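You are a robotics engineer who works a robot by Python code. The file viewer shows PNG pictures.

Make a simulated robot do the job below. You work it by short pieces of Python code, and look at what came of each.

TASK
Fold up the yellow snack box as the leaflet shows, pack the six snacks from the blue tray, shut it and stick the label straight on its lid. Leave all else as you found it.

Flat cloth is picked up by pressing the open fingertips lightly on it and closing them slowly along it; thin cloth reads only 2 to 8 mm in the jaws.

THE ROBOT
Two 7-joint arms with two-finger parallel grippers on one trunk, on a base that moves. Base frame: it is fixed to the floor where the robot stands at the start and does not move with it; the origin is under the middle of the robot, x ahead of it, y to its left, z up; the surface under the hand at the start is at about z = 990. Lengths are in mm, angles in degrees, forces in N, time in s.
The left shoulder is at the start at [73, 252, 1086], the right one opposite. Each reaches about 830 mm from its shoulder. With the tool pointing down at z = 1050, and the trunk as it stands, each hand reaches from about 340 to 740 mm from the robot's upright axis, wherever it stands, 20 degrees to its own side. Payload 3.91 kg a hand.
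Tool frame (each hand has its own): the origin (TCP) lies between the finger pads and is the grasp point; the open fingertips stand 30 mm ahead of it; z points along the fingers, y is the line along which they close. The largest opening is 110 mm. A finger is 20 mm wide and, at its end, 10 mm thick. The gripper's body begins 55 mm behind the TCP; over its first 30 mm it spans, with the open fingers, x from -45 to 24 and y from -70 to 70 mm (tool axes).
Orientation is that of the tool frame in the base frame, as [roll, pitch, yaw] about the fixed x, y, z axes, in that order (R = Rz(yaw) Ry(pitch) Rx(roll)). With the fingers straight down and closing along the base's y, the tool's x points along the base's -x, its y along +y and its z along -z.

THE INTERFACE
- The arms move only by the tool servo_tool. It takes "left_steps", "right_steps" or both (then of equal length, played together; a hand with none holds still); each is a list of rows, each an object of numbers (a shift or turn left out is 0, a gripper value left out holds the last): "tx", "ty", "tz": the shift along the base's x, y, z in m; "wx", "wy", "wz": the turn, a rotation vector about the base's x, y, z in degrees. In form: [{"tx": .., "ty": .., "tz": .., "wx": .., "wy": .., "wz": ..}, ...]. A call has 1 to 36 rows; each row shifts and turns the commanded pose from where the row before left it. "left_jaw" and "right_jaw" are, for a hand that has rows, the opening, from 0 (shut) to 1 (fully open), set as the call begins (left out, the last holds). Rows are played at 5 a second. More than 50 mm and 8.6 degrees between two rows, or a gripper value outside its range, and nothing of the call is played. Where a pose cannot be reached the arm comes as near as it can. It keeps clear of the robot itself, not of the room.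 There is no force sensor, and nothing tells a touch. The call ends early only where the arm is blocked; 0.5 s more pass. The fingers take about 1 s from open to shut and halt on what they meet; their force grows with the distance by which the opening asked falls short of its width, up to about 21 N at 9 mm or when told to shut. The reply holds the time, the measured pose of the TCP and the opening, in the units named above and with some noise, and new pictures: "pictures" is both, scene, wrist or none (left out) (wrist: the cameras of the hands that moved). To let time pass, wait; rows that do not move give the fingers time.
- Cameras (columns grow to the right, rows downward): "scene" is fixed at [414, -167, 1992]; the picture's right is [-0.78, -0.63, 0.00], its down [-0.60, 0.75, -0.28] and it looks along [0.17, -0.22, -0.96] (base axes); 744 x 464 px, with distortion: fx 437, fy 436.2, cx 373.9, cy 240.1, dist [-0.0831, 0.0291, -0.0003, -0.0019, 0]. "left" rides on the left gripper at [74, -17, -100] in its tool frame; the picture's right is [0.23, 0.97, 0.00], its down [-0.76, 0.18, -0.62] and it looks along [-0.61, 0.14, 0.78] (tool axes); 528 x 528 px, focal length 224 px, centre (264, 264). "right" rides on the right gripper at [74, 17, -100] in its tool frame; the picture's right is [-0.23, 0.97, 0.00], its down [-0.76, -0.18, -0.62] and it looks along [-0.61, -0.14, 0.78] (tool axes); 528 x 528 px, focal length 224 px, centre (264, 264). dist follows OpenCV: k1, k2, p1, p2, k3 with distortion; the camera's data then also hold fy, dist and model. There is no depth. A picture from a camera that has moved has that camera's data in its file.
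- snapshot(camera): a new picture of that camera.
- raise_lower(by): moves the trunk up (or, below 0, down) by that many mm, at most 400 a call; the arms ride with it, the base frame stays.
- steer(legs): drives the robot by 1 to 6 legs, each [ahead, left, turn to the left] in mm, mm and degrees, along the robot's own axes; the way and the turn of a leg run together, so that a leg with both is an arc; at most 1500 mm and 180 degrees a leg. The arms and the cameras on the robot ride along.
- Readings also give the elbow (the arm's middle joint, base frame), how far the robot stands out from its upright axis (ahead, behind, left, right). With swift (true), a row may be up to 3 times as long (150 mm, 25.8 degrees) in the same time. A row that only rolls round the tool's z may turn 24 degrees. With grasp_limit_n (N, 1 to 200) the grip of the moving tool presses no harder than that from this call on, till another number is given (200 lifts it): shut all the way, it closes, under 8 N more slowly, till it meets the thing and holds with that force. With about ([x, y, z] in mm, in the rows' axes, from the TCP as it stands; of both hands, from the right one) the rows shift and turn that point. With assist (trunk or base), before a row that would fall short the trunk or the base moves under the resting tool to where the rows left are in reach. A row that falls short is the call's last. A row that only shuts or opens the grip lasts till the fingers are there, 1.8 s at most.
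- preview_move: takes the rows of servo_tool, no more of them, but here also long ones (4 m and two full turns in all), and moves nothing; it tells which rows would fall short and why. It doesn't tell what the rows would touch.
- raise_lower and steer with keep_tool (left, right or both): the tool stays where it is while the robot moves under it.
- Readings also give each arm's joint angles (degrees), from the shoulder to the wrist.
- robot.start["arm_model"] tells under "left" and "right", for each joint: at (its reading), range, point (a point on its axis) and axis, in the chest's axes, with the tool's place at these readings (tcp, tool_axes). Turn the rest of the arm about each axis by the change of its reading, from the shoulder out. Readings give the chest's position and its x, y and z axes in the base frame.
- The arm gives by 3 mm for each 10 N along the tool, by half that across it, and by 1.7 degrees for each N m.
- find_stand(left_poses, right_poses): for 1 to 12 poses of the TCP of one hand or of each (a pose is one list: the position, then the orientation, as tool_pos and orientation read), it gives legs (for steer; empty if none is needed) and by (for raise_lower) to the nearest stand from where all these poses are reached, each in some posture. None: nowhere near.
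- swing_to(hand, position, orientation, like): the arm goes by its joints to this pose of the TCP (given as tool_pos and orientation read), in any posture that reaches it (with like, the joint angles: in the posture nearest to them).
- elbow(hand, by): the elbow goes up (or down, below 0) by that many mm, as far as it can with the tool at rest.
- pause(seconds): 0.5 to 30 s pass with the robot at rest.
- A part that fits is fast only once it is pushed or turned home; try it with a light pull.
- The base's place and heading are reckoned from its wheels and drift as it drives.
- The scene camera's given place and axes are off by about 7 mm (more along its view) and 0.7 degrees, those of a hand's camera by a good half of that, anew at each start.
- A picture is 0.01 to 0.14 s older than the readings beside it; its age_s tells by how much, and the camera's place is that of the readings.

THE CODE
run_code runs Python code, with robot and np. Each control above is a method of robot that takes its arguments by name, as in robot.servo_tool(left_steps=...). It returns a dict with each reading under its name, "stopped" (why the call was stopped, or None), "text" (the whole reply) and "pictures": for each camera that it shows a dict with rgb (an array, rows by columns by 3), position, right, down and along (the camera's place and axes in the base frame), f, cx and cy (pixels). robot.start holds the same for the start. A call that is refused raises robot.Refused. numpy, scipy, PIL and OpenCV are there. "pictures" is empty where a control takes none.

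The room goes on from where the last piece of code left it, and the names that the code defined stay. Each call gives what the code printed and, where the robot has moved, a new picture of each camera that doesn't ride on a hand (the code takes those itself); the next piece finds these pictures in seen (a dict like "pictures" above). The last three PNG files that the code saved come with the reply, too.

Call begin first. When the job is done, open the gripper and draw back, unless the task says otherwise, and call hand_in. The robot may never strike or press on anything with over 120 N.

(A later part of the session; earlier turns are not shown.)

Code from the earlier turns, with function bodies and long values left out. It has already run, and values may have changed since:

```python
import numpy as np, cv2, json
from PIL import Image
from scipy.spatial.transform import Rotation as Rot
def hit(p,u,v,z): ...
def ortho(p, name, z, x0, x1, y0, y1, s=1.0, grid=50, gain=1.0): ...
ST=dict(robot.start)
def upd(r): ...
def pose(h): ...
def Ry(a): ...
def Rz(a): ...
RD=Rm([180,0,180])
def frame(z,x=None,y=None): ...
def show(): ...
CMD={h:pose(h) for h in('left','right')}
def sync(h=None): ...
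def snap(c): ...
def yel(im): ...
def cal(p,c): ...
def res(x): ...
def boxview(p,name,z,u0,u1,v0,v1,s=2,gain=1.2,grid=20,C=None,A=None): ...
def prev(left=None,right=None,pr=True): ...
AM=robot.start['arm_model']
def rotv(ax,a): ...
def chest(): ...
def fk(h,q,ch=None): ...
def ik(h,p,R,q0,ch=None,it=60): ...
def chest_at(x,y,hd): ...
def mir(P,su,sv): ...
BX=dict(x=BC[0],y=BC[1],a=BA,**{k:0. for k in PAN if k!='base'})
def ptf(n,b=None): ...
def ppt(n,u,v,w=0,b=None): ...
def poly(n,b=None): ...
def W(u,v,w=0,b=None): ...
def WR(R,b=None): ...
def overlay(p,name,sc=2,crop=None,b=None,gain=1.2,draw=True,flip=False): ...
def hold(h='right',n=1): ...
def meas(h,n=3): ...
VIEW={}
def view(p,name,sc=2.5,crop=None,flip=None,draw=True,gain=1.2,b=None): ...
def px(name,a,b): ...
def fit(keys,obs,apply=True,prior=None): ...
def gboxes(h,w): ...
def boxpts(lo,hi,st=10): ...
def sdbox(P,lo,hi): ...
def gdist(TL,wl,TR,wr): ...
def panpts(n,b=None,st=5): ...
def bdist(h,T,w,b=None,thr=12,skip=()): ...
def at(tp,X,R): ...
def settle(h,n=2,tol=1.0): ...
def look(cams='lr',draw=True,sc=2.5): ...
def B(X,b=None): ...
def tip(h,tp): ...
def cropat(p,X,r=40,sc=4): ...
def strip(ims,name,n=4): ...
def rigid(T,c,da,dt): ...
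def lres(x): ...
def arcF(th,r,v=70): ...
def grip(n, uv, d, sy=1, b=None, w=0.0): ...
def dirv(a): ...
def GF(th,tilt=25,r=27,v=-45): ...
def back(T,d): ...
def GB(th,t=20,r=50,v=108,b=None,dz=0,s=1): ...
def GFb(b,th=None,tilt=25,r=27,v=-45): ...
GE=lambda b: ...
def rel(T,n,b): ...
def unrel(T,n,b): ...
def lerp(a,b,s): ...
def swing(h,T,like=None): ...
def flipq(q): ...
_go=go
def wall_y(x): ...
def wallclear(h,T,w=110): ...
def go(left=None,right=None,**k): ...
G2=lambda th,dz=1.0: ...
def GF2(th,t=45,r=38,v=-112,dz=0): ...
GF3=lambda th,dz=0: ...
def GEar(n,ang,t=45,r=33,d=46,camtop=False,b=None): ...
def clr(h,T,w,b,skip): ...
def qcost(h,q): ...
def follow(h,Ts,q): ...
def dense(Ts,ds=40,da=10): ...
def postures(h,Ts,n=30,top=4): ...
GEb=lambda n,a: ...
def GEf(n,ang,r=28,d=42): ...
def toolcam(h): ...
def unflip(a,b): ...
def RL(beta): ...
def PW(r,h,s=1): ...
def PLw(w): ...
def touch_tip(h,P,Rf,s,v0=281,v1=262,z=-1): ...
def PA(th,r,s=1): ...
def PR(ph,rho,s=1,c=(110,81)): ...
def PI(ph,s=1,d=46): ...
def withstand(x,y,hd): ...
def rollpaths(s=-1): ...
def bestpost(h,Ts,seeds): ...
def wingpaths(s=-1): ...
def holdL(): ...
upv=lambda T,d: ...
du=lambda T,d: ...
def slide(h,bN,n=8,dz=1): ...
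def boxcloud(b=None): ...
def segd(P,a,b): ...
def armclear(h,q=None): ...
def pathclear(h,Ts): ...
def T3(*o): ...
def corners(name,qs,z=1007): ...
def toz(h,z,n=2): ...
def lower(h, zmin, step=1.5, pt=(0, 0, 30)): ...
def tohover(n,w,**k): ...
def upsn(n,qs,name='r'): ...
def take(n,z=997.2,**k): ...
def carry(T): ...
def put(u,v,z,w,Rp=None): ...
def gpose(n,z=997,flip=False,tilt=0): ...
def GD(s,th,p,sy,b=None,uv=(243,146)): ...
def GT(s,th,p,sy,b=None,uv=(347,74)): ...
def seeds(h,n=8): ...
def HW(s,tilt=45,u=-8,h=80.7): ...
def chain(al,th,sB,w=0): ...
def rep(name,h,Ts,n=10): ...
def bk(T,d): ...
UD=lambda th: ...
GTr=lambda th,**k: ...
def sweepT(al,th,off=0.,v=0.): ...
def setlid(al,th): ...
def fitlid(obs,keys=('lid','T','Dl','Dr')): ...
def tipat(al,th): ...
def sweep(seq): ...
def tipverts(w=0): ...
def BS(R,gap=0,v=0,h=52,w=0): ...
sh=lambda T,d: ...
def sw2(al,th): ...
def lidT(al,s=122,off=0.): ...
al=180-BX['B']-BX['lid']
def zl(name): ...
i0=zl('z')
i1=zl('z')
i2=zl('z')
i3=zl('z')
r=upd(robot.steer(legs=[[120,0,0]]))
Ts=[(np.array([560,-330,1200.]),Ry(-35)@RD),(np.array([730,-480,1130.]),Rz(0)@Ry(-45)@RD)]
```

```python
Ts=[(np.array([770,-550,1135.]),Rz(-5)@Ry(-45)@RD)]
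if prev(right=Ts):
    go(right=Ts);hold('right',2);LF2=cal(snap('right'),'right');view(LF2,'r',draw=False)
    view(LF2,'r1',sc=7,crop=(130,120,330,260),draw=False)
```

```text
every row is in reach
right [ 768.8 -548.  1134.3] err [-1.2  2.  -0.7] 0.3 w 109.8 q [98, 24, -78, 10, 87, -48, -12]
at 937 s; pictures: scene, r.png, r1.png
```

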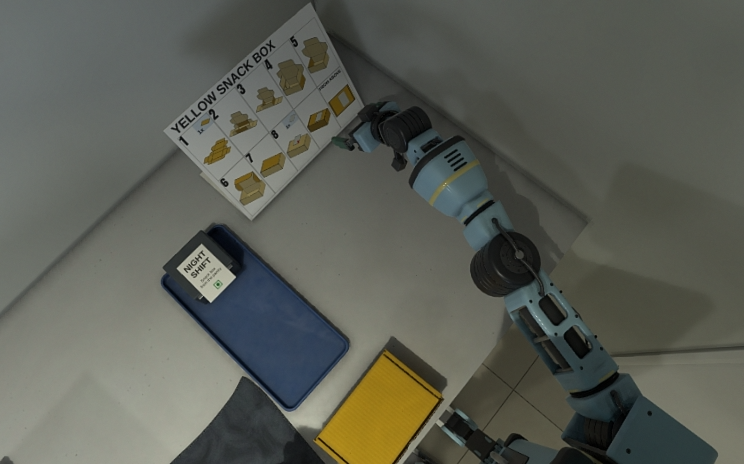

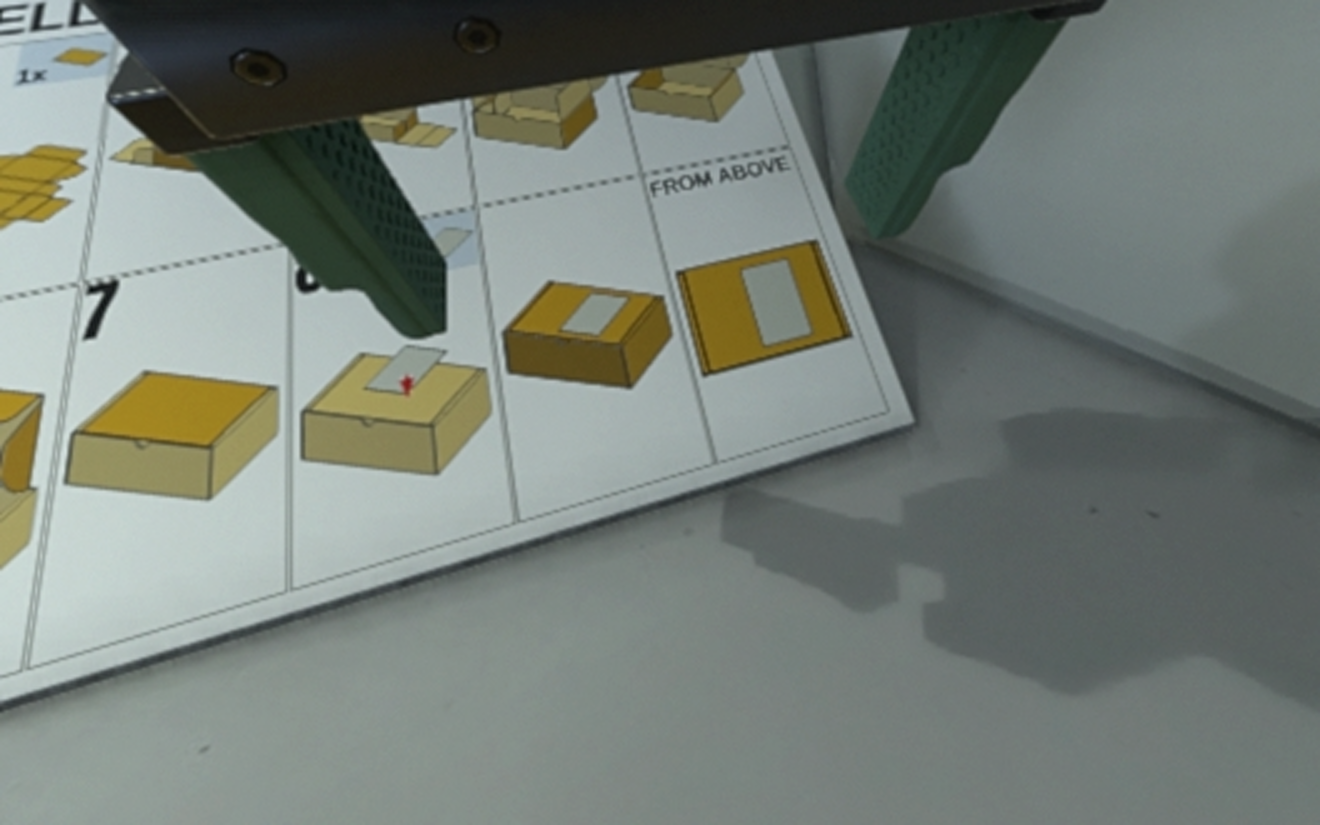

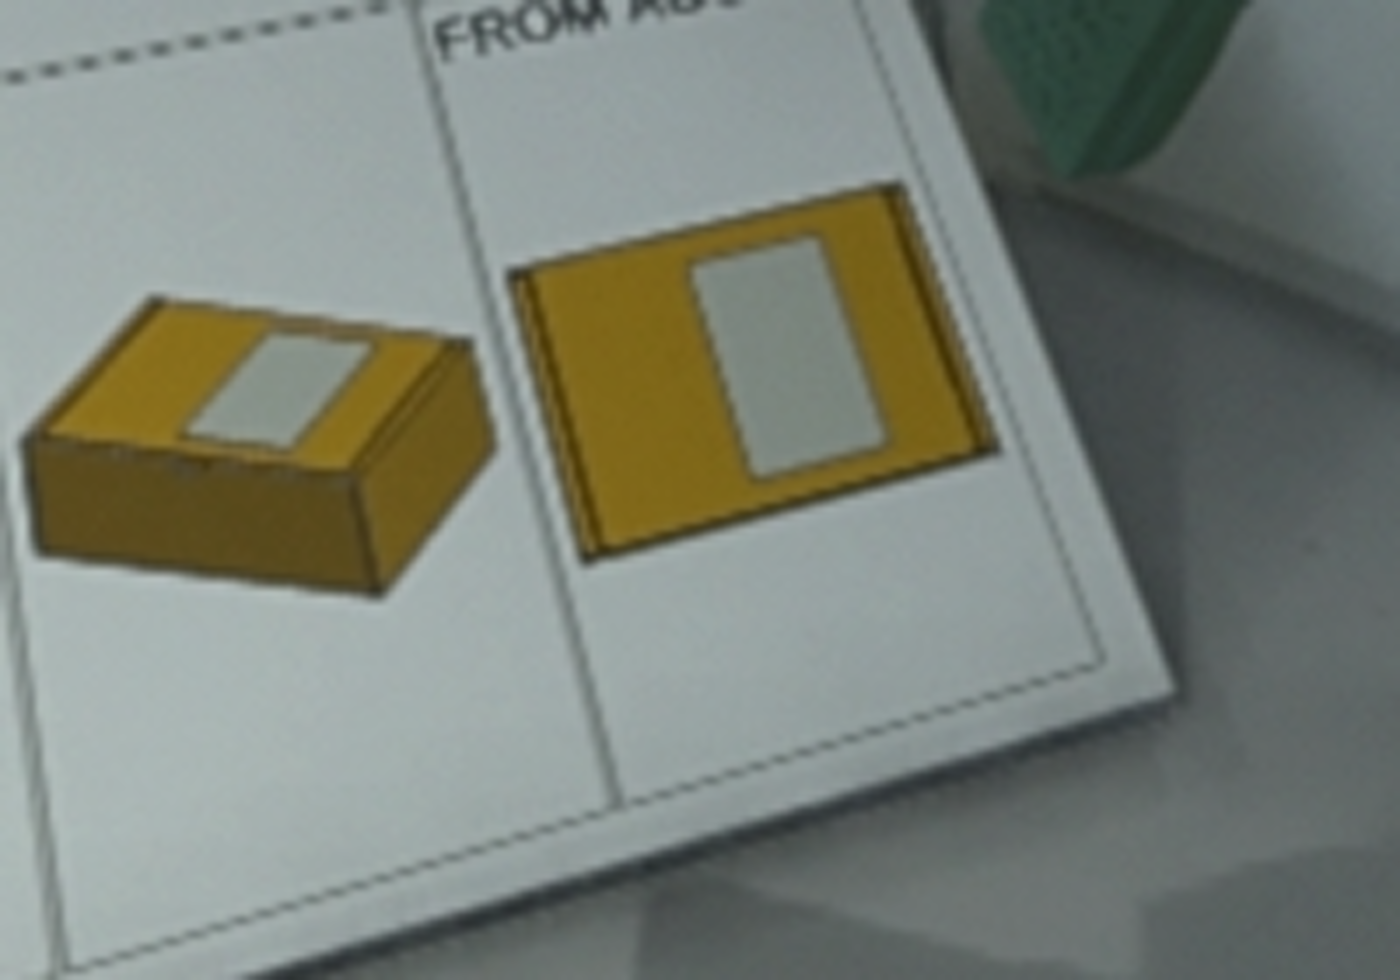

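```python
show()
look('lrs')
```

```text
left [369.3, 172.9, 1191.1] [-179.8, 0.2, 149.8] w 59.6 q [130.0, 55.3, -104.1, 121.3, 111.5, -91.2, 33.3] elb [206.9, 438.9, 1363.2]
right [768.7, -550.4, 1133.9] [-179.9, 44.9, 175.0] w 109.8 q [98.5, 24.3, -78.4, 9.8, 87.1, -47.9, -12.2] elb [343.6, -437.8, 1263.9]
base [22.1, -77.7, 0.7] out [780.0, 280.0, 578.0, 552.0] chest [5.5, -74.7, 1258.4] trunk [-509.0, 5.0] clock 936.7
at 937 s; pictures: l.png, r.png, s.png
```

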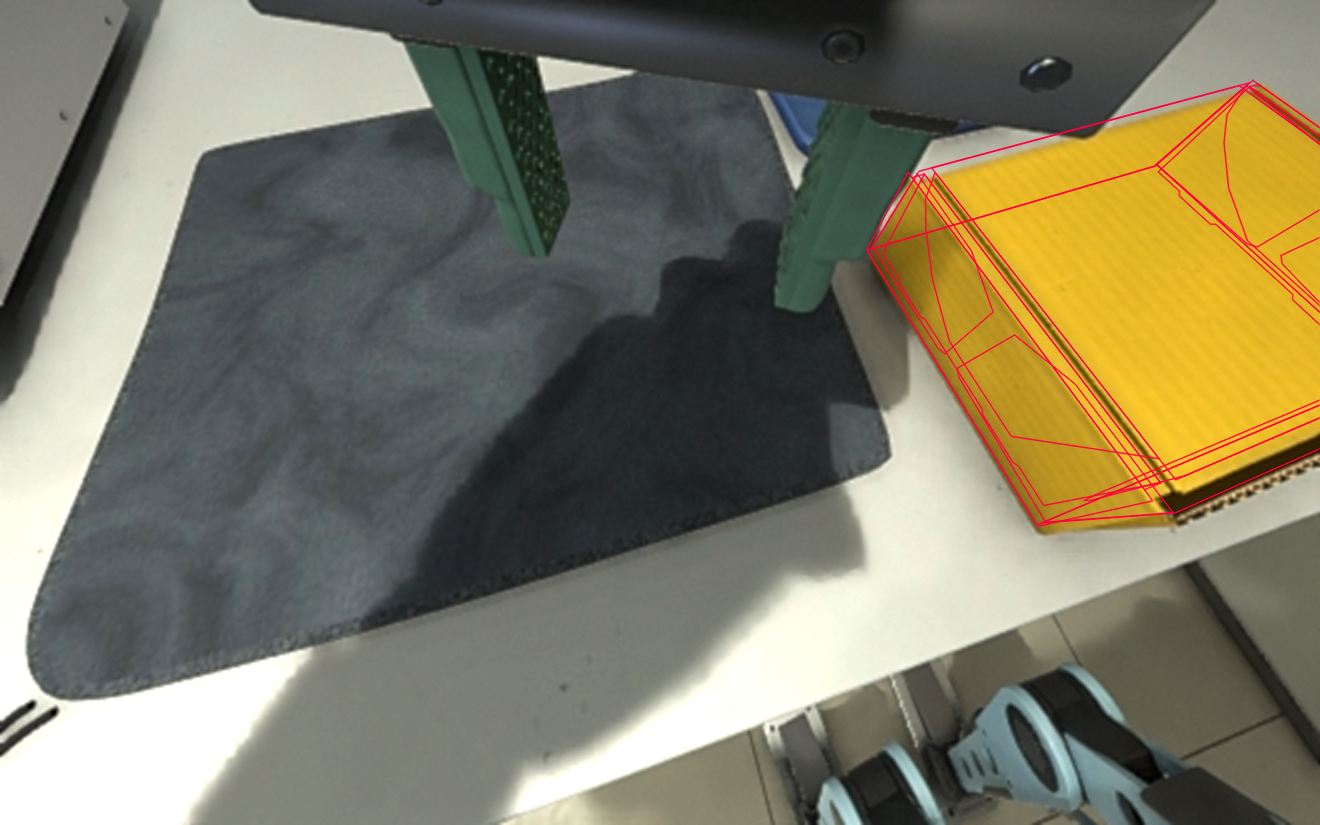

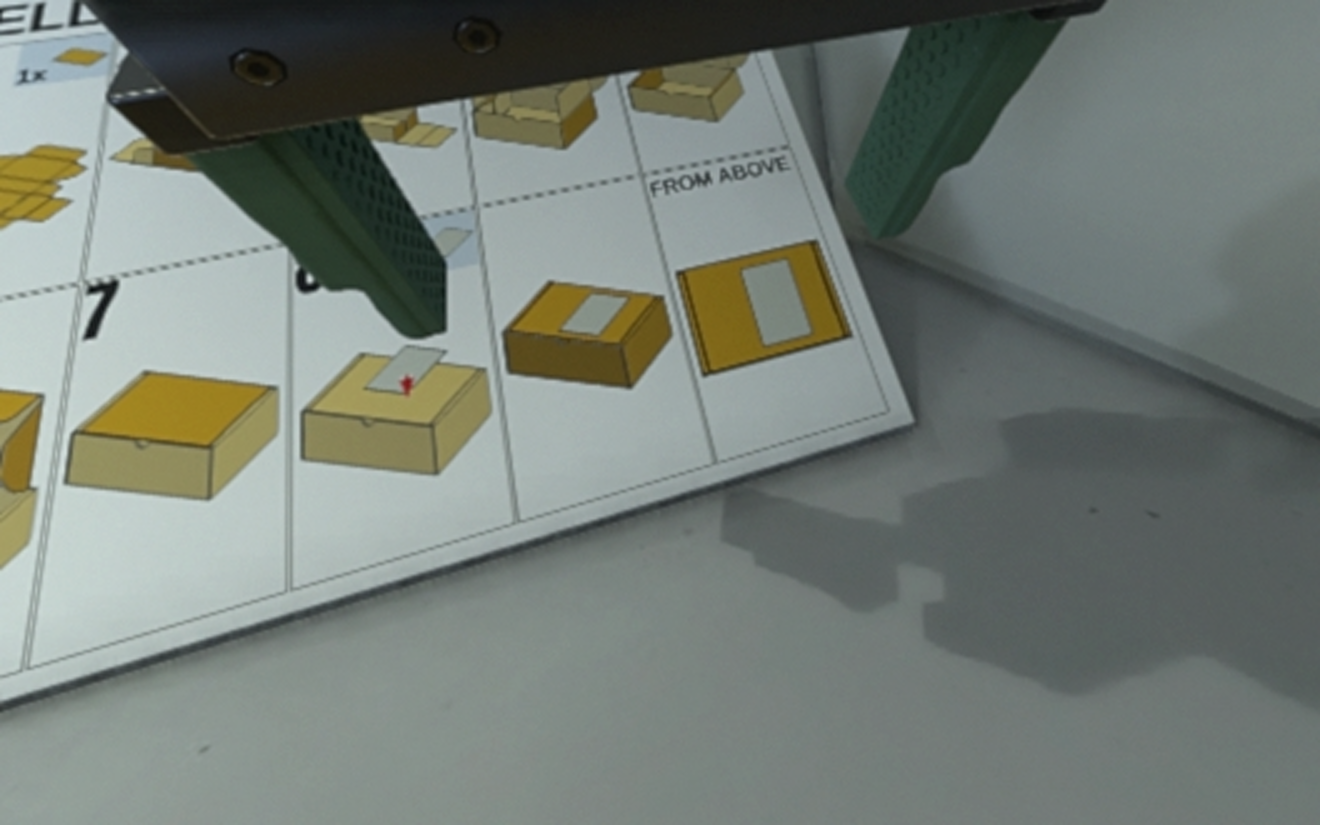

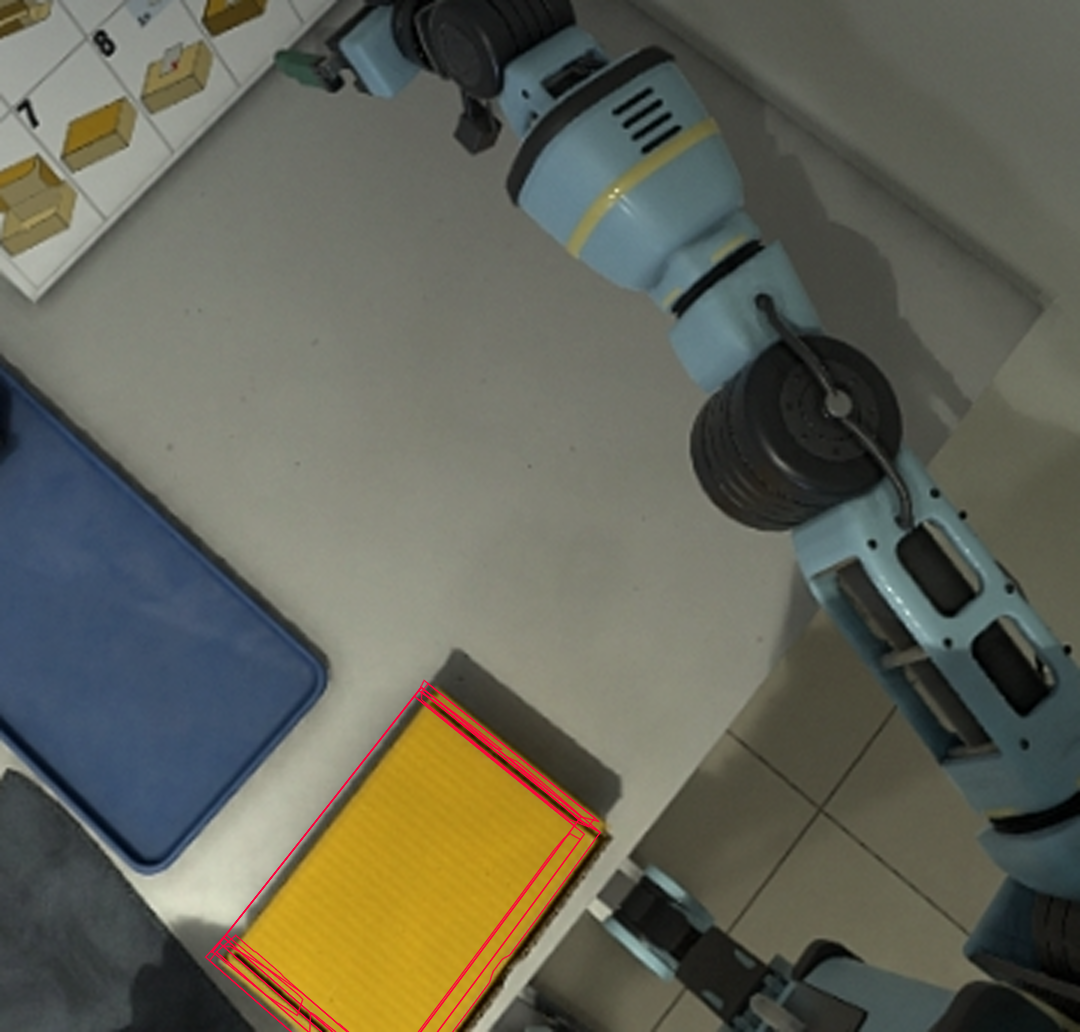

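```python
import cv2
from PIL import Image
print(type(VIEW), list(VIEW.keys()))
print(VIEW['r'].keys() if isinstance(VIEW['r'],dict) else type(VIEW['r']))
print(RD, RL if 'RL' in globals() else None)
print(BX)
p=LF2
print(p.keys())
im=np.array(p['rgb']); print(im.shape)
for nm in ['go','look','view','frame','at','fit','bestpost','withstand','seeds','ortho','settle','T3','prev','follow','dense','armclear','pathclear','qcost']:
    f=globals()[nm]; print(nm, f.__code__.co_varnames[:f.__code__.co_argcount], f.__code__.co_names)
```

```text
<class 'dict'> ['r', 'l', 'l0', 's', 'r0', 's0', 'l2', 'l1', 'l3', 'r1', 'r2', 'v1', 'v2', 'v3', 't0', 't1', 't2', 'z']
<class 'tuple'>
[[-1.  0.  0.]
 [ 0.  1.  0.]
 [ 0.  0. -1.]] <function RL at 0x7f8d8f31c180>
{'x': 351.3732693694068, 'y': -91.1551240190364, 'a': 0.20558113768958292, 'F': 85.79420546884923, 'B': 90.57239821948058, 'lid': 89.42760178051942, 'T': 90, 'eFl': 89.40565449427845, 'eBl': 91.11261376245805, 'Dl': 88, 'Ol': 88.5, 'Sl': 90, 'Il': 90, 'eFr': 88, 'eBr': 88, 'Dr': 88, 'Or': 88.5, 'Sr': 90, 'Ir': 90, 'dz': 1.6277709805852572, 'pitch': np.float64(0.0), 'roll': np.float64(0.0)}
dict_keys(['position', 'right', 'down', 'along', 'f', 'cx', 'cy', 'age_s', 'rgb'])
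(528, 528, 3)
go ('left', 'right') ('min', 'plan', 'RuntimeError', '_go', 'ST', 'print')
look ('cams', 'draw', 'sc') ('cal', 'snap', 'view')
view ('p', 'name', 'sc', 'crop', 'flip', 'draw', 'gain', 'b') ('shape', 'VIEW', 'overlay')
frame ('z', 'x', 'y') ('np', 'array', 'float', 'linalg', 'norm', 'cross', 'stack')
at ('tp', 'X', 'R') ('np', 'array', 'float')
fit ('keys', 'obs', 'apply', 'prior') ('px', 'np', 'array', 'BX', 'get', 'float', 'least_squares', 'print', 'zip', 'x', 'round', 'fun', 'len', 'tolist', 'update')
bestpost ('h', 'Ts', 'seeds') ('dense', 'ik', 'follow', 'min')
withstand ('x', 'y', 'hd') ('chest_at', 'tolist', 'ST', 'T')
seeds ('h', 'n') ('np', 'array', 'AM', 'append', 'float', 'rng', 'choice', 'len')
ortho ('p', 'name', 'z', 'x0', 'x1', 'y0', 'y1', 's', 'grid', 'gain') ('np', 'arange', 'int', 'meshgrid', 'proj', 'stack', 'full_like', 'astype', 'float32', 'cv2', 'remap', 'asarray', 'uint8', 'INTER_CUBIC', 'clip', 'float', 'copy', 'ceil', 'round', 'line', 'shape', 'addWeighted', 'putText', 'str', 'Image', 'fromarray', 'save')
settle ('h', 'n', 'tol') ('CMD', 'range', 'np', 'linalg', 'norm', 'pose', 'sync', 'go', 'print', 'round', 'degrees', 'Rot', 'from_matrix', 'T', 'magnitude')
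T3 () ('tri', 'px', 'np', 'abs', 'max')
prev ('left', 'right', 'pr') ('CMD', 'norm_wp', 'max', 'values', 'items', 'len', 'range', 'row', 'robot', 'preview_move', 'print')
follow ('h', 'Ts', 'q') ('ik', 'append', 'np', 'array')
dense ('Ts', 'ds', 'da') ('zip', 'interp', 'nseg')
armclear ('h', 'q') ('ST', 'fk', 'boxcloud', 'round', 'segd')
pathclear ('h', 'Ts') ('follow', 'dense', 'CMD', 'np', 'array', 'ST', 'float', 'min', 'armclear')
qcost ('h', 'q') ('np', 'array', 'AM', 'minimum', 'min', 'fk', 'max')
at 937 s; pictures: none, as the robot has not moved
```

```python
pr=cal(snap('right'),'right')
print(pr.keys())
for nm,p in (('o1',LF2),('o2',pr)):
    X=hit(p,100,200,992)
    print(X)
for nm,p in (('o1',LF2),('o2',pr)):
    ortho(p,nm,992,820,1000,-690,-480,s=5.0,grid=50,gain=1.2)
```

```text
dict_keys(['position', 'right', 'down', 'along', 'f', 'cx', 'cy', 'age_s', 'rgb'])
[ 893.04 -797.99  992.  ]
[ 893.04 -797.99  992.  ]
Traceback (most recent call last):
  File "code190", line 8, in <module>
    ortho(p,nm,992,820,1000,-690,-480,s=5.0,grid=50,gain=1.2)
    ~~~~~^^^^^^^^^^^^^^^^^^^^^^^^^^^^^^^^^^^^^^^^^^^^^^^^^^^^
  File "code2", line 46, in ortho
    if name: Image.fromarray(im).save(name)
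             ~~~~~~~~~~~~~~~~~~~~~~~~^^^^^^
ValueError: unknown file extension:
at 937 s; pictures: none, as the robot has not moved
```

```python
print(px('r',678,272),px('r',820,240))
qs=[px('r',*q) for q in [(678,272),(820,240),(851,336),(704,376)]]
print(qs)
```

```text
({'position': array([ 652.41, -521.43, 1154.15]), 'right': array([0.25, 0.96, 0.16]), 'down': array([ 0.08, -0.18,  0.98]), 'along': array([ 0.97, -0.23, -0.12]), 'f': 224.5, 'cx': 264.0, 'cy': 264.0, 'age_s': 0.044, 'rgb': array([[[ 92, 101,  97],
        [ 93, 100,  96],
        [ 94,  99,  97],
        ...,
        [123, 133, 128],
        [122, 132, 128],
        [122, 132, 128]],

       [[ 93, 101,  97],
        [ 94, 100,  97],
        [ 93,  99,  97],
        ...,
        [124, 133, 129],
        [123, 133, 129],
        [122, 132, 127]],

       [[ 93, 100,  97],
        [ 94, 100,  98],
        [ 93,  99,  98],
        ...,
        [123, 132, 128],
        [124, 133, 129],
        [124, 133, 128]],

       ...,

       [[ 56,  69,  63],
        [ 56,  69,  63],
        [ 56,  69,  64],
        ...,
        [ 63,  77,  80],
        [ 61,  76,  79],
        [ 62,  77,  80]],

       [[ 56,  69,  64],
        [ 55,  67,  63],
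        [ 57,  70,  65],
        ...,
        [ 63,  78,  81],
        [ 64,  79,  82],
        [ 63,  79,  82]],

       [[ 57,  70,  64],
        [ 56,  69,  64],
        [ 56,  69,  64],
        ...,
        [ 63,  78,  81],
        [ 63,  78,  81],
        [ 63,  79,  82]]], shape=(528, 528, 3), dtype=uint8)}, 256.1, 220.5) ({'position': array([ 652.41, -521.43, 1154.15]), 'right': array([0.25, 0.96, 0.16]), 'down': array([ 0.08, -0.18,  0.98]), 'along': array([ 0.97, -0.23, -0.12]), 'f': 224.5, 'cx': 264.0, 'cy': 264.0, 'age_s': 0.044, 'rgb': array([[[ 92, 101,  97],
        [ 93, 100,  96],
        [ 94,  99,  97],
        ...,
        [123, 133, 128],
        [122, 132, 128],
        [122, 132, 128]],

       [[ 93, 101,  97],
        [ 94, 100,  97],
        [ 93,  99,  97],
        ...,
        [124, 133, 129],
        [123, 133, 129],
        [122, 132, 127]],

       [[ 93, 100,  97],
        [ 94, 100,  98],
        [ 93,  99,  98],
        ...,
        [123, 132, 128],
        [124, 133, 129],
        [124, 133, 128]],

       ...,

       [[ 56,  69,  63],
        [ 56,  69,  63],
        [ 56,  69,  64],
        ...,
        [ 63,  77,  80],
        [ 61,  76,  79],
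        [ 62,  77,  80]],

       [[ 56,  69,  64],
        [ 55,  67,  63],
        [ 57,  70,  65],
        ...,
        [ 63,  78,  81],
        [ 64,  79,  82],
        [ 63,  79,  82]],

       [[ 57,  70,  64],
        [ 56,  69,  64],
        [ 56,  69,  64],
        ...,
        [ 63,  78,  81],
        [ 63,  78,  81],
        [ 63,  79,  82]]], shape=(528, 528, 3), dtype=uint8)}, 199.3, 233.3)
[({'position': array([ 652.41, -521.43, 1154.15]), 'right': array([0.25, 0.96, 0.16]), 'down': array([ 0.08, -0.18,  0.98]), 'along': array([ 0.97, -0.23, -0.12]), 'f': 224.5, 'cx': 264.0, 'cy': 264.0, 'age_s': 0.044, 'rgb': array([[[ 92, 101,  97],
        [ 93, 100,  96],
        [ 94,  99,  97],
        ...,
        [123, 133, 128],
        [122, 132, 128],
        [122, 132, 128]],

       [[ 93, 101,  97],
        [ 94, 100,  97],
        [ 93,  99,  97],
        ...,
        [124, 133, 129],
        [123, 133, 129],
        [122, 132, 127]],

       [[ 93, 100,  97],
        [ 94, 100,  98],
        [ 93,  99,  98],
        ...,
        [123, 132, 128],
        [124, 133, 129],
        [124, 133, 128]],

       ...,

       [[ 56,  69,  63],
        [ 56,  69,  63],
        [ 56,  69,  64],
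        ...,
        [ 63,  77,  80],
        [ 61,  76,  79],
        [ 62,  77,  80]],

       [[ 56,  69,  64],
        [ 55,  67,  63],
        [ 57,  70,  65],
        ...,
        [ 63,  78,  81],
        [ 64,  79,  82],
        [ 63,  79,  82]],

       [[ 57,  70,  64],
        [ 56,  69,  64],
        [ 56,  69,  64],
        ...,
        [ 63,  78,  81],
        [ 63,  78,  81],
        [ 63,  79,  82]]], shape=(528, 528, 3), dtype=uint8)}, 256.1, 220.5), ({'position': array([ 652.41, -521.43, 1154.15]), 'right': array([0.25, 0.96, 0.16]), 'down': array([ 0.08, -0.18,  0.98]), 'along': array([ 0.97, -0.23, -0.12]), 'f': 224.5, 'cx': 264.0, 'cy': 264.0, 'age_s': 0.044, 'rgb': array([[[ 92, 101,  97],
        [ 93, 100,  96],
        [ 94,  99,  97],
        ...,
        [123, 133, 128],
        [122, 132, 128],
        [122, 132, 128]],

       [[ 93, 101,  97],
        [ 94, 100,  97],
        [ 93,  99,  97],
        ...,
        [124, 133, 129],
        [123, 133, 129],
        [122, 132, 127]],

       [[ 93, 100,  97],
        [ 94, 100,  98],
        [ 93,  99,  98],
        ...,
        [123, 132, 128],
        [124, 133, 129],
        [124, 133, 128]],

       ...,

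       [[ 56,  69,  63],
        [ 56,  69,  63],
        [ 56,  69,  64],
        ...,
        [ 63,  77,  80],
        [ 61,  76,  79],
        [ 62,  77,  80]],

       [[ 56,  69,  64],
        [ 55,  67,  63],
        [ 57,  70,  65],
        ...,
        [ 63,  78,  81],
        [ 64,  79,  82],
        [ 63,  79,  82]],

       [[ 57,  70,  64],
        [ 56,  69,  64],
        [ 56,  69,  64],
        ...,
        [ 63,  78,  81],
        [ 63,  78,  81],
        [ 63,  79,  82]]], shape=(528, 528, 3), dtype=uint8)}, 199.3, 233.3), ({'position': array([ 652.41, -521.43, 1154.15]), 'right': array([0.25, 0.96, 0.16]), 'down': array([ 0.08, -0.18,  0.98]), 'along': array([ 0.97, -0.23, -0.12]), 'f': 224.5, 'cx': 264.0, 'cy': 264.0, 'age_s': 0.044, 'rgb': array([[[ 92, 101,  97],
        [ 93, 100,  96],
        [ 94,  99,  97],
        ...,
        [123, 133, 128],
        [122, 132, 128],
        [122, 132, 128]],

       [[ 93, 101,  97],
        [ 94, 100,  97],
        [ 93,  99,  97],
        ...,
        [124, 133, 129],
        [123, 133, 129],
        [122, 132, 127]],

       [[ 93, 100,  97],
        [ 94, 100,  98],
        [ 93,  99,  98],
        ...,
        [123, 132, 128],
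        [124, 133, 129],
        [124, 133, 128]],

       ...,

       [[ 56,  69,  63],
        [ 56,  69,  63],
        [ 56,  69,  64],
        ...,
        [ 63,  77,  80],
        [ 61,  76,  79],
        [ 62,  77,  80]],

       [[ 56,  69,  64],
        [ 55,  67,  63],
        [ 57,  70,  65],
        ...,
        [ 63,  78,  81],
        [ 64,  79,  82],
        [ 63,  79,  82]],

       [[ 57,  70,  64],
        [ 56,  69,  64],
        [ 56,  69,  64],
        ...,
        [ 63,  78,  81],
        [ 63,  78,  81],
        [ 63,  79,  82]]], shape=(528, 528, 3), dtype=uint8)}, 186.9, 194.9), ({'position': array([ 652.41, -521.43, 1154.15]), 'right': array([0.25, 0.96, 0.16]), 'down': array([ 0.08, -0.18,  0.98]), 'along': array([ 0.97, -0.23, -0.12]), 'f': 224.5, 'cx': 264.0, 'cy': 264.0, 'age_s': 0.044, 'rgb': array([[[ 92, 101,  97],
        [ 93, 100,  96],
        [ 94,  99,  97],
        ...,
        [123, 133, 128],
        [122, 132, 128],
        [122, 132, 128]],

       [[ 93, 101,  97],
        [ 94, 100,  97],
        [ 93,  99,  97],
        ...,
        [124, 133, 129],
        [123, 133, 129],
        [122, 132, 127]],

       [[ 93, 100,  97],
        [ 94, 100,  98],
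        [ 93,  99,  98],
        ...,
        [123, 132, 128],
        [124, 133, 129],
        [124, 133, 128]],

       ...,

       [[ 56,  69,  63],
        [ 56,  69,  63],
        [ 56,  69,  64],
        ...,
        [ 63,  77,  80],
        [ 61,  76,  79],
        [ 62,  77,  80]],

       [[ 56,  69,  64],
        [ 55,  67,  63],
        [ 57,  70,  65],
        ...,
        [ 63,  78,  81],
        [ 64,  79,  82],
        [ 63,  79,  82]],

       [[ 57,  70,  64],
        [ 56,  69,  64],
        [ 56,  69,  64],
        ...,
        [ 63,  78,  81],
        [ 63,  78,  81],
        [ 63,  79,  82]]], shape=(528, 528, 3), dtype=uint8)}, 245.7, 178.9)]
at 937 s; pictures: none, as the robot has not moved
```

```python
src=np.array([[px('r',*q)[1],px('r',*q)[2]] for q in [(678,272),(820,240),(851,336),(704,376)]],np.float32)
s=4; m=30
dst=np.array([[m,m],[m+228,m],[m+228,m+152],[m,m+152]],np.float32)*s
Hh=cv2.getPerspectiveTransform(src,dst)
ims=[np.asarray(snap('right')['rgb']).astype(np.float32) for i in range(4)]
im=np.mean(ims,0)
o=cv2.warpPerspective(im,Hh,(int((228+2*m)*s),int((152+2*m)*s)),flags=cv2.INTER_CUBIC)
o=np.clip(o*1.3,0,255).astype(np.uint8)
Image.fromarray(o).save('o.png')
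g=o.astype(float)
b=g[:,:,2]
row=b[int((m+50)*s):int((m+100)*s)].mean(0); col=b[:,int((m+115)*s):int((m+150)*s)].mean(1)
print(np.round(row[::s]).astype(int).tolist()); print(np.round(col[::s]).astype(int).tolist())
```

```text
[116, 135, 153, 169, 181, 187, 190, 189, 185, 178, 170, 161, 152, 145, 141, 140, 145, 154, 166, 177, 185, 189, 187, 179, 163, 142, 117, 93, 74, 62, 56, 55, 55, 50, 42, 30, 19, 11, 9, 12, 19, 27, 33, 38, 39, 37, 35, 33, 31, 29, 28, 28, 28, 28, 28, 28, 28, 28, 28, 28, 28, 27, 27, 27, 27, 27, 27, 27, 27, 27, 27, 27, 27, 27, 27, 27, 27, 27, 27, 27, 27, 27, 27, 27, 27, 27, 27, 27, 27, 27, 26, 26, 27, 26, 26, 26, 26, 26, 26, 26, 26, 26, 26, 26, 26, 26, 26, 26, 26, 26, 27, 27, 28, 30, 32, 34, 36, 39, 42, 46, 51, 57, 67, 80, 96, 111, 124, 133, 139, 142, 143, 143, 142, 141, 141, 140, 140, 140, 140, 140, 140, 140, 140, 139, 139, 139, 139, 139, 139, 139, 139, 139, 139, 139, 139, 139, 139, 139, 139, 139, 138, 138, 138, 138, 138, 138, 138, 138, 138, 138, 138, 138, 138, 138, 138, 138, 138, 138, 138, 137, 137, 137, 137, 137, 137, 137, 138, 138, 138, 138, 139, 139, 138, 136, 131, 125, 115, 104, 92, 80, 69, 61, 54, 48, 44, 40, 36, 33, 31, 29, 28, 26, 26, 25, 25, 25, 25, 25, 25, 25, 25, 25, 25, 25, 25, 25, 25, 25, 25, 25, 25, 26, 26, 27, 28, 30, 32, 35, 36, 36, 33, 28, 22, 15, 9, 7, 8, 14, 22, 32, 42, 50, 57, 63, 70, 79, 92, 108, 127, 145, 159, 169, 173, 173, 170, 165, 159, 153, 148, 146, 148, 152, 158, 163, 168, 170, 172, 172, 172, 172, 172, 171, 171, 170, 170, 170, 170, 170]
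[176, 176, 176, 176, 176, 176, 176, 176, 176, 176, 175, 176, 176, 176, 176, 176, 177, 178, 179, 180, 181, 181, 179, 174, 163, 146, 124, 101, 81, 65, 55, 49, 45, 43, 41, 40, 39, 38, 37, 38, 39, 42, 46, 50, 56, 64, 75, 89, 103, 117, 127, 134, 138, 140, 141, 140, 140, 139, 139, 138, 138, 138, 138, 139, 139, 138, 138, 138, 138, 138, 138, 138, 138, 138, 138, 138, 138, 138, 138, 138, 138, 138, 138, 138, 138, 138, 138, 138, 138, 138, 138, 138, 138, 138, 138, 139, 138, 138, 138, 138, 138, 138, 138, 139, 139, 139, 138, 138, 138, 138, 139, 139, 139, 139, 139, 139, 139, 138, 138, 138, 138, 138, 139, 139, 139, 139, 139, 138, 138, 138, 138, 139, 139, 139, 139, 139, 139, 139, 139, 139, 139, 139, 139, 139, 139, 139, 139, 139, 139, 139, 139, 139, 139, 140, 140, 141, 141, 141, 140, 136, 129, 118, 103, 87, 73, 61, 53, 48, 44, 42, 39, 38, 39, 40, 42, 43, 41, 37, 32, 31, 37, 51, 73, 99, 127, 150, 167, 178, 183, 184, 183, 182, 180, 180, 179, 178, 178, 178, 178, 178, 178, 178, 178, 178, 178, 178, 178, 178, 178, 178, 178, 178]
at 937 s; pictures: o.png
```

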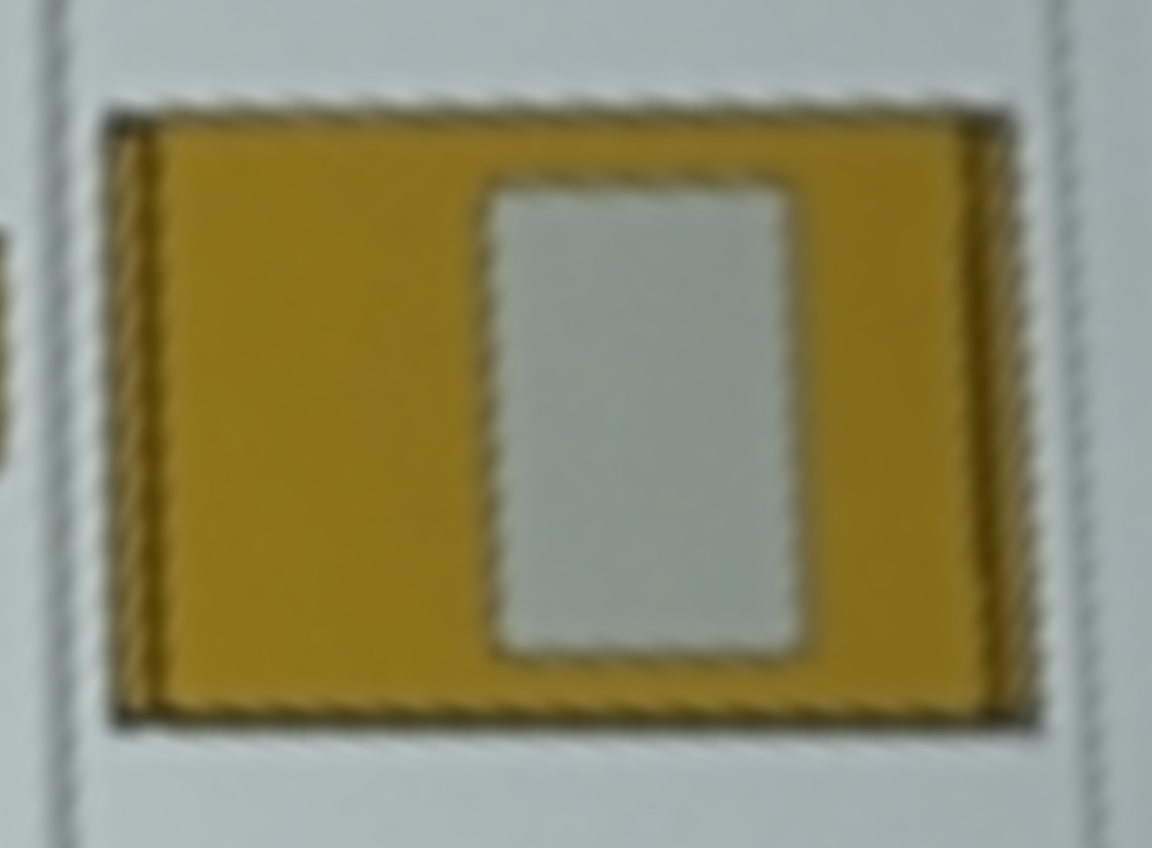

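```python
p0,R0=pose('right')
def Rtilt(yaw,tilt):
    # fingers 'tilt' deg below horizontal, heading yaw, closing horizontally, camera below/behind
    z=Rz(yaw)@np.array([np.cos(np.radians(tilt)),0,-np.sin(np.radians(tilt))])
    return frame(z,y=Rz(yaw)@np.array([0,1,0.]))
print(np.round(R0,2)); print(np.round(Rtilt(-5,45),2))
T1=(np.array([700,-450,1190.]),Rtilt(5,55))
T2=(np.array([740,-120,1180.]),Rtilt(15,70))
print(prev(right=[T1,T2]))
print(pathclear('right',[T1,T2]))
```

```text
[[-0.71  0.09  0.7 ]
 [ 0.06  1.   -0.06]
 [-0.71 -0.   -0.71]]
[[-0.7   0.09  0.7 ]
 [ 0.06  1.   -0.06]
 [-0.71  0.   -0.71]]
Traceback (most recent call last):
  File "code193", line 10, in <module>
    print(prev(right=[T1,T2]))
          ~~~~^^^^^^^^^^^^^^^
  File "code18", line 6, in prev
    W=W+[W[-1]]*(n-len(W));a[h+'_steps']=[row(*W[i],*W[i+1]) for i in range(n-1)]
                                          ~~~^^^^^^^^^^^^^^^
TypeError: 'numpy.ndarray' object is not callable
at 937 s; pictures: none, as the robot has not moved
```

```python
import types,dis
def allnames(c):
    s=set(i.argval for i in dis.get_instructions(c) if i.opname=='LOAD_GLOBAL')
    for k in c.co_consts:
        if isinstance(k,types.CodeType): s|=allnames(k)
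    return s
sus={'row','col','b','g','s','m','im','ims','o','p','pr','f','nm','X','qs','Hh','p0','R0','T1','T2','src','dst'}
for k_,v_ in list(globals().items()):
    if isinstance(v_,types.FunctionType) and v_.__code__.co_filename.startswith('code'):
        x_=allnames(v_.__code__)&sus
        if x_: print(k_,x_)
dis.dis(_go)
```

```text
DICT_MERGE               1
                CALL_FUNCTION_EX         1
                CALL                     1
                STORE_FAST              16 (r)
                LOAD_GLOBAL             26 (PIC)
                LOAD_ATTR               29 (update + NULL|self)
                LOAD_FAST               16 (r)
                LOAD_CONST               9 ('pictures')
                BINARY_SUBSCR
                CALL                     1
                POP_TOP

  42            LOAD_FAST               16 (r)
                LOAD_CONST              10 ('stopped')
                BINARY_SUBSCR
                TO_BOOL
                POP_JUMP_IF_FALSE       50 (to L13)

  43            LOAD_GLOBAL             31 (print + NULL)
                LOAD_CONST              11 ('STOPPED')
                LOAD_FAST               16 (r)
                LOAD_CONST              10 ('stopped')
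                BINARY_SUBSCR
                CALL                     2
                POP_TOP
                LOAD_GLOBAL             31 (print + NULL)
                LOAD_FAST               16 (r)
                LOAD_CONST              12 ('text')
                BINARY_SUBSCR
                CALL                     1
                POP_TOP
                LOAD_GLOBAL             33 (sync + NULL)
                CALL                     0
                POP_TOP
                LOAD_GLOBAL             35 (RuntimeError + NULL)
                LOAD_CONST              10 ('stopped')
                CALL                     1
                RAISE_VARARGS            1

  44   L13:     LOAD_FAST                9 (P)
                GET_ITER
       L14:     FOR_ITER                17 (to L15)
                STORE_FAST_LOAD_FAST   233 (h, P)
                LOAD_FAST               14 (h)
                BINARY_SUBSCR
                LOAD_FAST               12 (j)
                BINARY_SUBSCR
                LOAD_GLOBAL             36 (CMD)
                LOAD_FAST               14 (h)
                STORE_SUBSCR
                JUMP_BACKWARD           19 (to L14)
       L15:     END_FOR
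                POP_TOP

  45            LOAD_FAST               12 (j)
                STORE_FAST              11 (i)

  46            LOAD_FAST                9 (P)
                GET_ITER
       L16:     EXTENDED_ARG             1
                FOR_ITER               333 (to L20)
                STORE_FAST              14 (h)

  47            LOAD_GLOBAL             39 (pose + NULL)
                LOAD_FAST               14 (h)
                CALL                     1
                LOAD_CONST               3 (0)
                BINARY_SUBSCR
                LOAD_GLOBAL             36 (CMD)
                LOAD_FAST               14 (h)
                BINARY_SUBSCR
                LOAD_CONST               3 (0)
                BINARY_SUBSCR
                BINARY_OP               10 (-)
                STORE_FAST              17 (e)
                LOAD_GLOBAL             40 (np)
                LOAD_ATTR               43 (degrees + NULL|self)
                LOAD_GLOBAL             44 (Rot)
                LOAD_ATTR               47 (from_matrix + NULL|self)
                LOAD_GLOBAL             39 (pose + NULL)
                LOAD_FAST               14 (h)
                CALL                     1
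                LOAD_CONST               2 (1)
                BINARY_SUBSCR
                LOAD_GLOBAL             36 (CMD)
                LOAD_FAST               14 (h)
                BINARY_SUBSCR
                LOAD_CONST               2 (1)
                BINARY_SUBSCR
                LOAD_ATTR               48 (T)
                BINARY_OP                4 (@)
                CALL                     1
                LOAD_ATTR               51 (magnitude + NULL|self)
                CALL                     0
                CALL                     1
                STORE_FAST              18 (ea)

  48            LOAD_CONST              13 ('short')
                LOAD_FAST               16 (r)
                LOAD_CONST              12 ('text')
                BINARY_SUBSCR
                CONTAINS_OP              0
                POP_JUMP_IF_FALSE       35 (to L17)
                LOAD_GLOBAL             31 (print + NULL)
                LOAD_FAST               16 (r)
                LOAD_CONST              12 ('text')
                BINARY_SUBSCR
                CALL                     1
                POP_TOP
                LOAD_GLOBAL             33 (sync + NULL)
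                CALL                     0
                POP_TOP
                LOAD_GLOBAL             35 (RuntimeError + NULL)
                LOAD_CONST              13 ('short')
                CALL                     1
                RAISE_VARARGS            1

  49   L17:     LOAD_FAST                7 (quiet)
                TO_BOOL
                POP_JUMP_IF_FALSE        2 (to L18)
                JUMP_BACKWARD          173 (to L16)
       L18:     LOAD_FAST_LOAD_FAST    202 (j, N)
                COMPARE_OP              88 (bool(==))
                POP_JUMP_IF_TRUE         2 (to L19)
                JUMP_BACKWARD          180 (to L16)
       L19:     LOAD_GLOBAL             31 (print + NULL)
                LOAD_FAST               14 (h)
                LOAD_GLOBAL             40 (np)
                LOAD_ATTR               53 (round + NULL|self)
                LOAD_GLOBAL             39 (pose + NULL)
                LOAD_FAST               14 (h)
                CALL                     1
                LOAD_CONST               3 (0)
                BINARY_SUBSCR
                LOAD_CONST               2 (1)
                CALL                     2
                LOAD_CONST              14 ('err')
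                LOAD_GLOBAL             40 (np)
                LOAD_ATTR               53 (round + NULL|self)
                LOAD_FAST               17 (e)
                LOAD_CONST               2 (1)
                CALL                     2
                LOAD_GLOBAL             53 (round + NULL)
                LOAD_FAST               18 (ea)
                LOAD_CONST               2 (1)
                CALL                     2
                LOAD_CONST              15 ('w')
                LOAD_GLOBAL             54 (ST)
                LOAD_FAST               14 (h)
                LOAD_CONST              16 ('_width')
                BINARY_OP                0 (+)
                BINARY_SUBSCR
                LOAD_CONST              17 ('q')
                LOAD_GLOBAL             40 (np)
                LOAD_ATTR               53 (round + NULL|self)
                LOAD_GLOBAL             54 (ST)
                LOAD_FAST               14 (h)
                LOAD_CONST              18 ('_joint angles')
                BINARY_OP                0 (+)
                BINARY_SUBSCR
                CALL                     1
                LOAD_ATTR               57 (astype + NULL|self)
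                LOAD_GLOBAL             58 (int)
                CALL                     1
                LOAD_ATTR               61 (tolist + NULL|self)
                CALL                     0
                CALL                     9
                POP_TOP
                EXTENDED_ARG             1
                JUMP_BACKWARD          336 (to L16)

  46   L20:     END_FOR
                POP_TOP

  34            LOAD_FAST_LOAD_FAST    186 (i, N)
                COMPARE_OP              18 (bool(<))
                POP_JUMP_IF_FALSE        3 (to L21)
                EXTENDED_ARG             2
                JUMP_BACKWARD          641 (to L3)

  50   L21:     LOAD_FAST_CHECK         16 (r)
                RETURN_VALUE

  --   L22:     SWAP                     2
                POP_TOP

  36            SWAP                     2
                STORE_FAST              15 (k)
                RERAISE                  0
ExceptionTable:
  L5 to L8 -> L22 [3]
at 937 s; pictures: none, as the robot has not moved
```

```python
for k_,v_ in list(globals().items()):
    if isinstance(v_,types.FunctionType) and v_.__code__.co_filename.startswith('code'):
        x_=allnames(v_.__code__)&sus
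        if x_: print(k_,x_)
def row(pa,Ra,pb,Rb):
    d=(np.array(pb,float)-np.array(pa,float))/1000.
    w=np.degrees(Rot.from_matrix(Rb@Ra.T).as_rotvec())
    return dict(tx=float(d[0]),ty=float(d[1]),tz=float(d[2]),wx=float(w[0]),wy=float(w[1]),wz=float(w[2]))
ins=[(i.opname,i.argval) for i in dis.get_instructions(_go)]
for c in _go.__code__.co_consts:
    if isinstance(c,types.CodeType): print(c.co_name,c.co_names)
k=[n for n,(a_,b_) in enumerate(ins) if b_=='row']
for n in k: print(ins[n:n+28])
print(CMD['right'][0], pose('right')[0])
print(prev(right=[T1,T2]))
print(pathclear('right',[T1,T2]))
```

```text
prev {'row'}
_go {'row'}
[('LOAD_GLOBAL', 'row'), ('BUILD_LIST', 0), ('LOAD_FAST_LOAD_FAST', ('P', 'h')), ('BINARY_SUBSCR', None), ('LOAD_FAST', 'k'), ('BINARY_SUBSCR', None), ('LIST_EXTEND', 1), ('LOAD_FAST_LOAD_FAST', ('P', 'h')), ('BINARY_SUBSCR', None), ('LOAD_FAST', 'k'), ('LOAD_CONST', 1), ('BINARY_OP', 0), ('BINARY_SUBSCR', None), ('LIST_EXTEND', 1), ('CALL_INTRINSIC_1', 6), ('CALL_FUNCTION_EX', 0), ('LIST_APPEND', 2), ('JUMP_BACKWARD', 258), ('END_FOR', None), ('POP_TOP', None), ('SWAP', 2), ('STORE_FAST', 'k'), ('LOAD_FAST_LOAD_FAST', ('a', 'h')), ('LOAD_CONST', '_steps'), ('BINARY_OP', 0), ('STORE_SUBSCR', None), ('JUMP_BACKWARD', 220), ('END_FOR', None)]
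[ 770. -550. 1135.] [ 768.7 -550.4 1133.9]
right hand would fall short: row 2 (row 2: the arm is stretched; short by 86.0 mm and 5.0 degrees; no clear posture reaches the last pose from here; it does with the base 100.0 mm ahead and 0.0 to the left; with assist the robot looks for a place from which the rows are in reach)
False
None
at 937 s; pictures: scene
```

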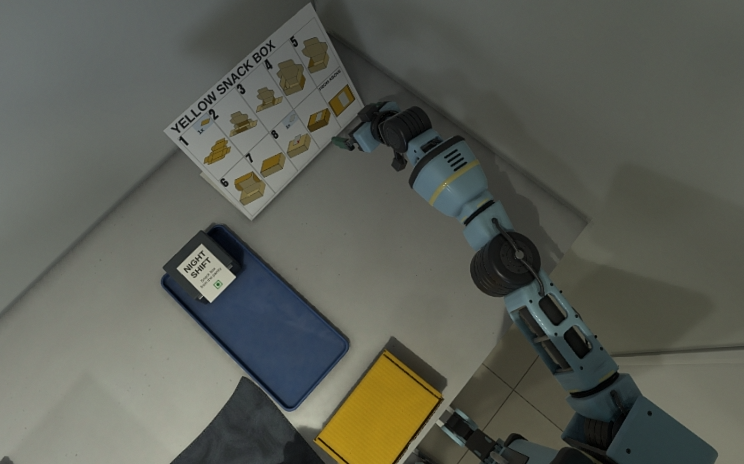

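```python
def RP(yaw,tilt=0.,roll=0.):
    # tool nearly level, heading yaw, closing vertically (tool y up), camera on the left
    z=np.array([np.cos(np.radians(tilt)),0,-np.sin(np.radians(tilt))])
    y=np.array([np.sin(np.radians(tilt)),0,np.cos(np.radians(tilt))])
    return Rz(yaw)@frame(z,y=y)@Rz(roll)
print(np.round(RP(0),2))
import inspect
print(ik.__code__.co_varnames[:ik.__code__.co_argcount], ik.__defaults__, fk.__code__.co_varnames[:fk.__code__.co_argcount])
q0=np.array(ST['right_joint angles'])
for yaw in (0,15,30,45):
    R=RP(yaw); Tp=(at([0,0,30],[781,-92,1069],R),R); Tb=bk(Tp,60); Tu=upv(Tb,120)
    print(yaw,np.round(Tp[0]),np.round(Tb[0]),np.round(Tu[0]))
    Ts=[CMD['right'],(np.array([680,-450,1190.]),CMD['right'][1]),Tu,Tb,Tp]
    r_=follow('right',dense(Ts),q0)
    print(type(r_), None if r_ is None else (len(r_), np.round(r_[-1]) if not isinstance(r_,tuple) else r_[1:]))
    print(pathclear('right',Ts[1:]))
    prev(right=Ts[1:])
```

```text
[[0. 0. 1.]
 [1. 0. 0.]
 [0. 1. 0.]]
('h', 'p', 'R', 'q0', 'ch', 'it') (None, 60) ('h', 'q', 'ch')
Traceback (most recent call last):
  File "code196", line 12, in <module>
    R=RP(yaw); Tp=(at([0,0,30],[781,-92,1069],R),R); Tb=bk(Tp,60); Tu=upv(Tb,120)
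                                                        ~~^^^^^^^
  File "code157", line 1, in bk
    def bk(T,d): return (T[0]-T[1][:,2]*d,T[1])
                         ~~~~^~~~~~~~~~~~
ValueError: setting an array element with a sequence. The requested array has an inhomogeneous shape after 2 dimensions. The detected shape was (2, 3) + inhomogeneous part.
at 937 s; pictures: none, as the robot has not moved
```

```python
for yaw in (0,15,30,45):
    R=RP(yaw); Tp=at([0,0,30],[781,-92,1069],R); Tb=bk(Tp,60); Tu=upv(Tb,120)
    print('yaw',yaw,np.round(Tp[0]),np.round(Tb[0]),np.round(Tu[0]))
    Ts=[CMD['right'],(np.array([680,-450,1190.]),CMD['right'][1]),Tu,Tb,Tp]
    r_=follow('right',dense(Ts),q0)
    print(type(r_), None if r_ is None else (np.shape(r_), np.round(r_[-1])))
    print(pathclear('right',Ts[1:]))
    prev(right=Ts[1:])
```

```text
yaw 0 [ 751.  -92. 1069.] [ 691.  -92. 1069.] [ 691.  -92. 1189.]
<class 'NoneType'> None
None
every row is in reach
yaw 15 [ 752. -100. 1069.] [ 694. -115. 1069.] [ 694. -115. 1189.]
<class 'NoneType'> None
None
every row is in reach
yaw 30 [ 755. -107. 1069.] [ 703. -137. 1069.] [ 703. -137. 1189.]
<class 'NoneType'> None
None
every row is in reach
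yaw 45 [ 760. -113. 1069.] [ 717. -156. 1069.] [ 717. -156. 1189.]
<class 'NoneType'> None
None
every row is in reach
at 937 s; pictures: scene
```

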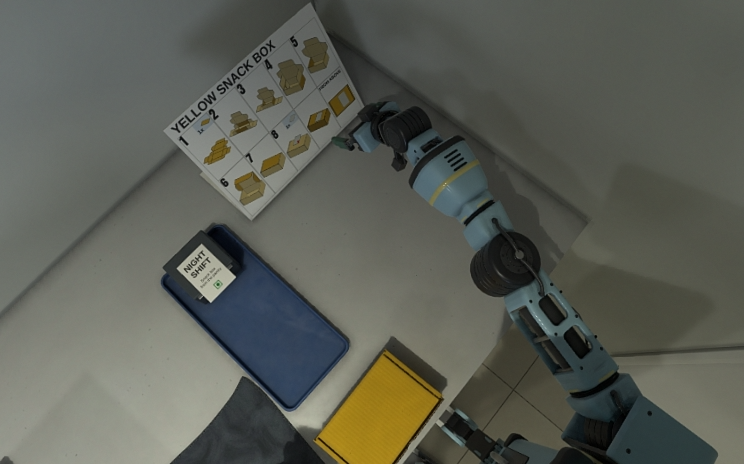

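```python
go(right=[(np.array([660,-440,1200.]),CMD['right'][1])],rj=50)
show()
q0=np.array(ST['right_joint angles'])
print(AM['right'] if False else '')
for yaw in (0,15,30,45):
    R=RP(yaw); Tp=at([0,0,30],[781,-92,1069],R); Tb=bk(Tp,60); Tu=upv(Tb,120)
    Ts=[CMD['right'],Tu,Tb,Tp]
    r_=follow('right',dense(Ts),q0)
    print(yaw, None if r_ is None else (np.shape(r_), np.round(r_[-1])))
    print(pathclear('right',Ts[1:]))
```

```text
right [ 661.4 -440.7 1200.5] err [ 1.4 -0.7  0.5] 0.4 w 50.3 q [108, 52, -90, 84, 66, -63, 44]
left [369.2, 173.1, 1190.9] [-179.8, 0.2, 149.8] w 59.6 q [130.2, 55.4, -104.1, 121.4, 111.6, -91.3, 33.4] elb [209.6, 433.2, 1363.3]
right [661.4, -440.7, 1200.5] [-179.6, 44.9, 175.0] w 50.3 q [107.9, 51.9, -90.5, 84.1, 65.5, -62.9, 43.5] elb [256.7, -569.6, 1293.1]
base [22.0, -77.7, 0.7] out [671.0, 280.0, 579.0, 562.0] chest [5.8, -74.4, 1258.0] trunk [-509.0, 5.0] clock 938.5

0 ((16, 7), array([ 58., -12., -28.,  47., -66., -30., 168.]))
[-32 -60]
15 ((16, 7), array([ 58.,  -2., -37.,  54., -41., -17., 157.]))
[ 25 -42]
30 ((16, 7), array([ 65.,   7., -50.,  50.,   5.,  -1., 128.]))
[71 11]
45 ((16, 7), array([ 67.,   1., -29.,  33., 118., -30.,  -3.]))
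[49 27]
at 939 s; pictures: scene
```

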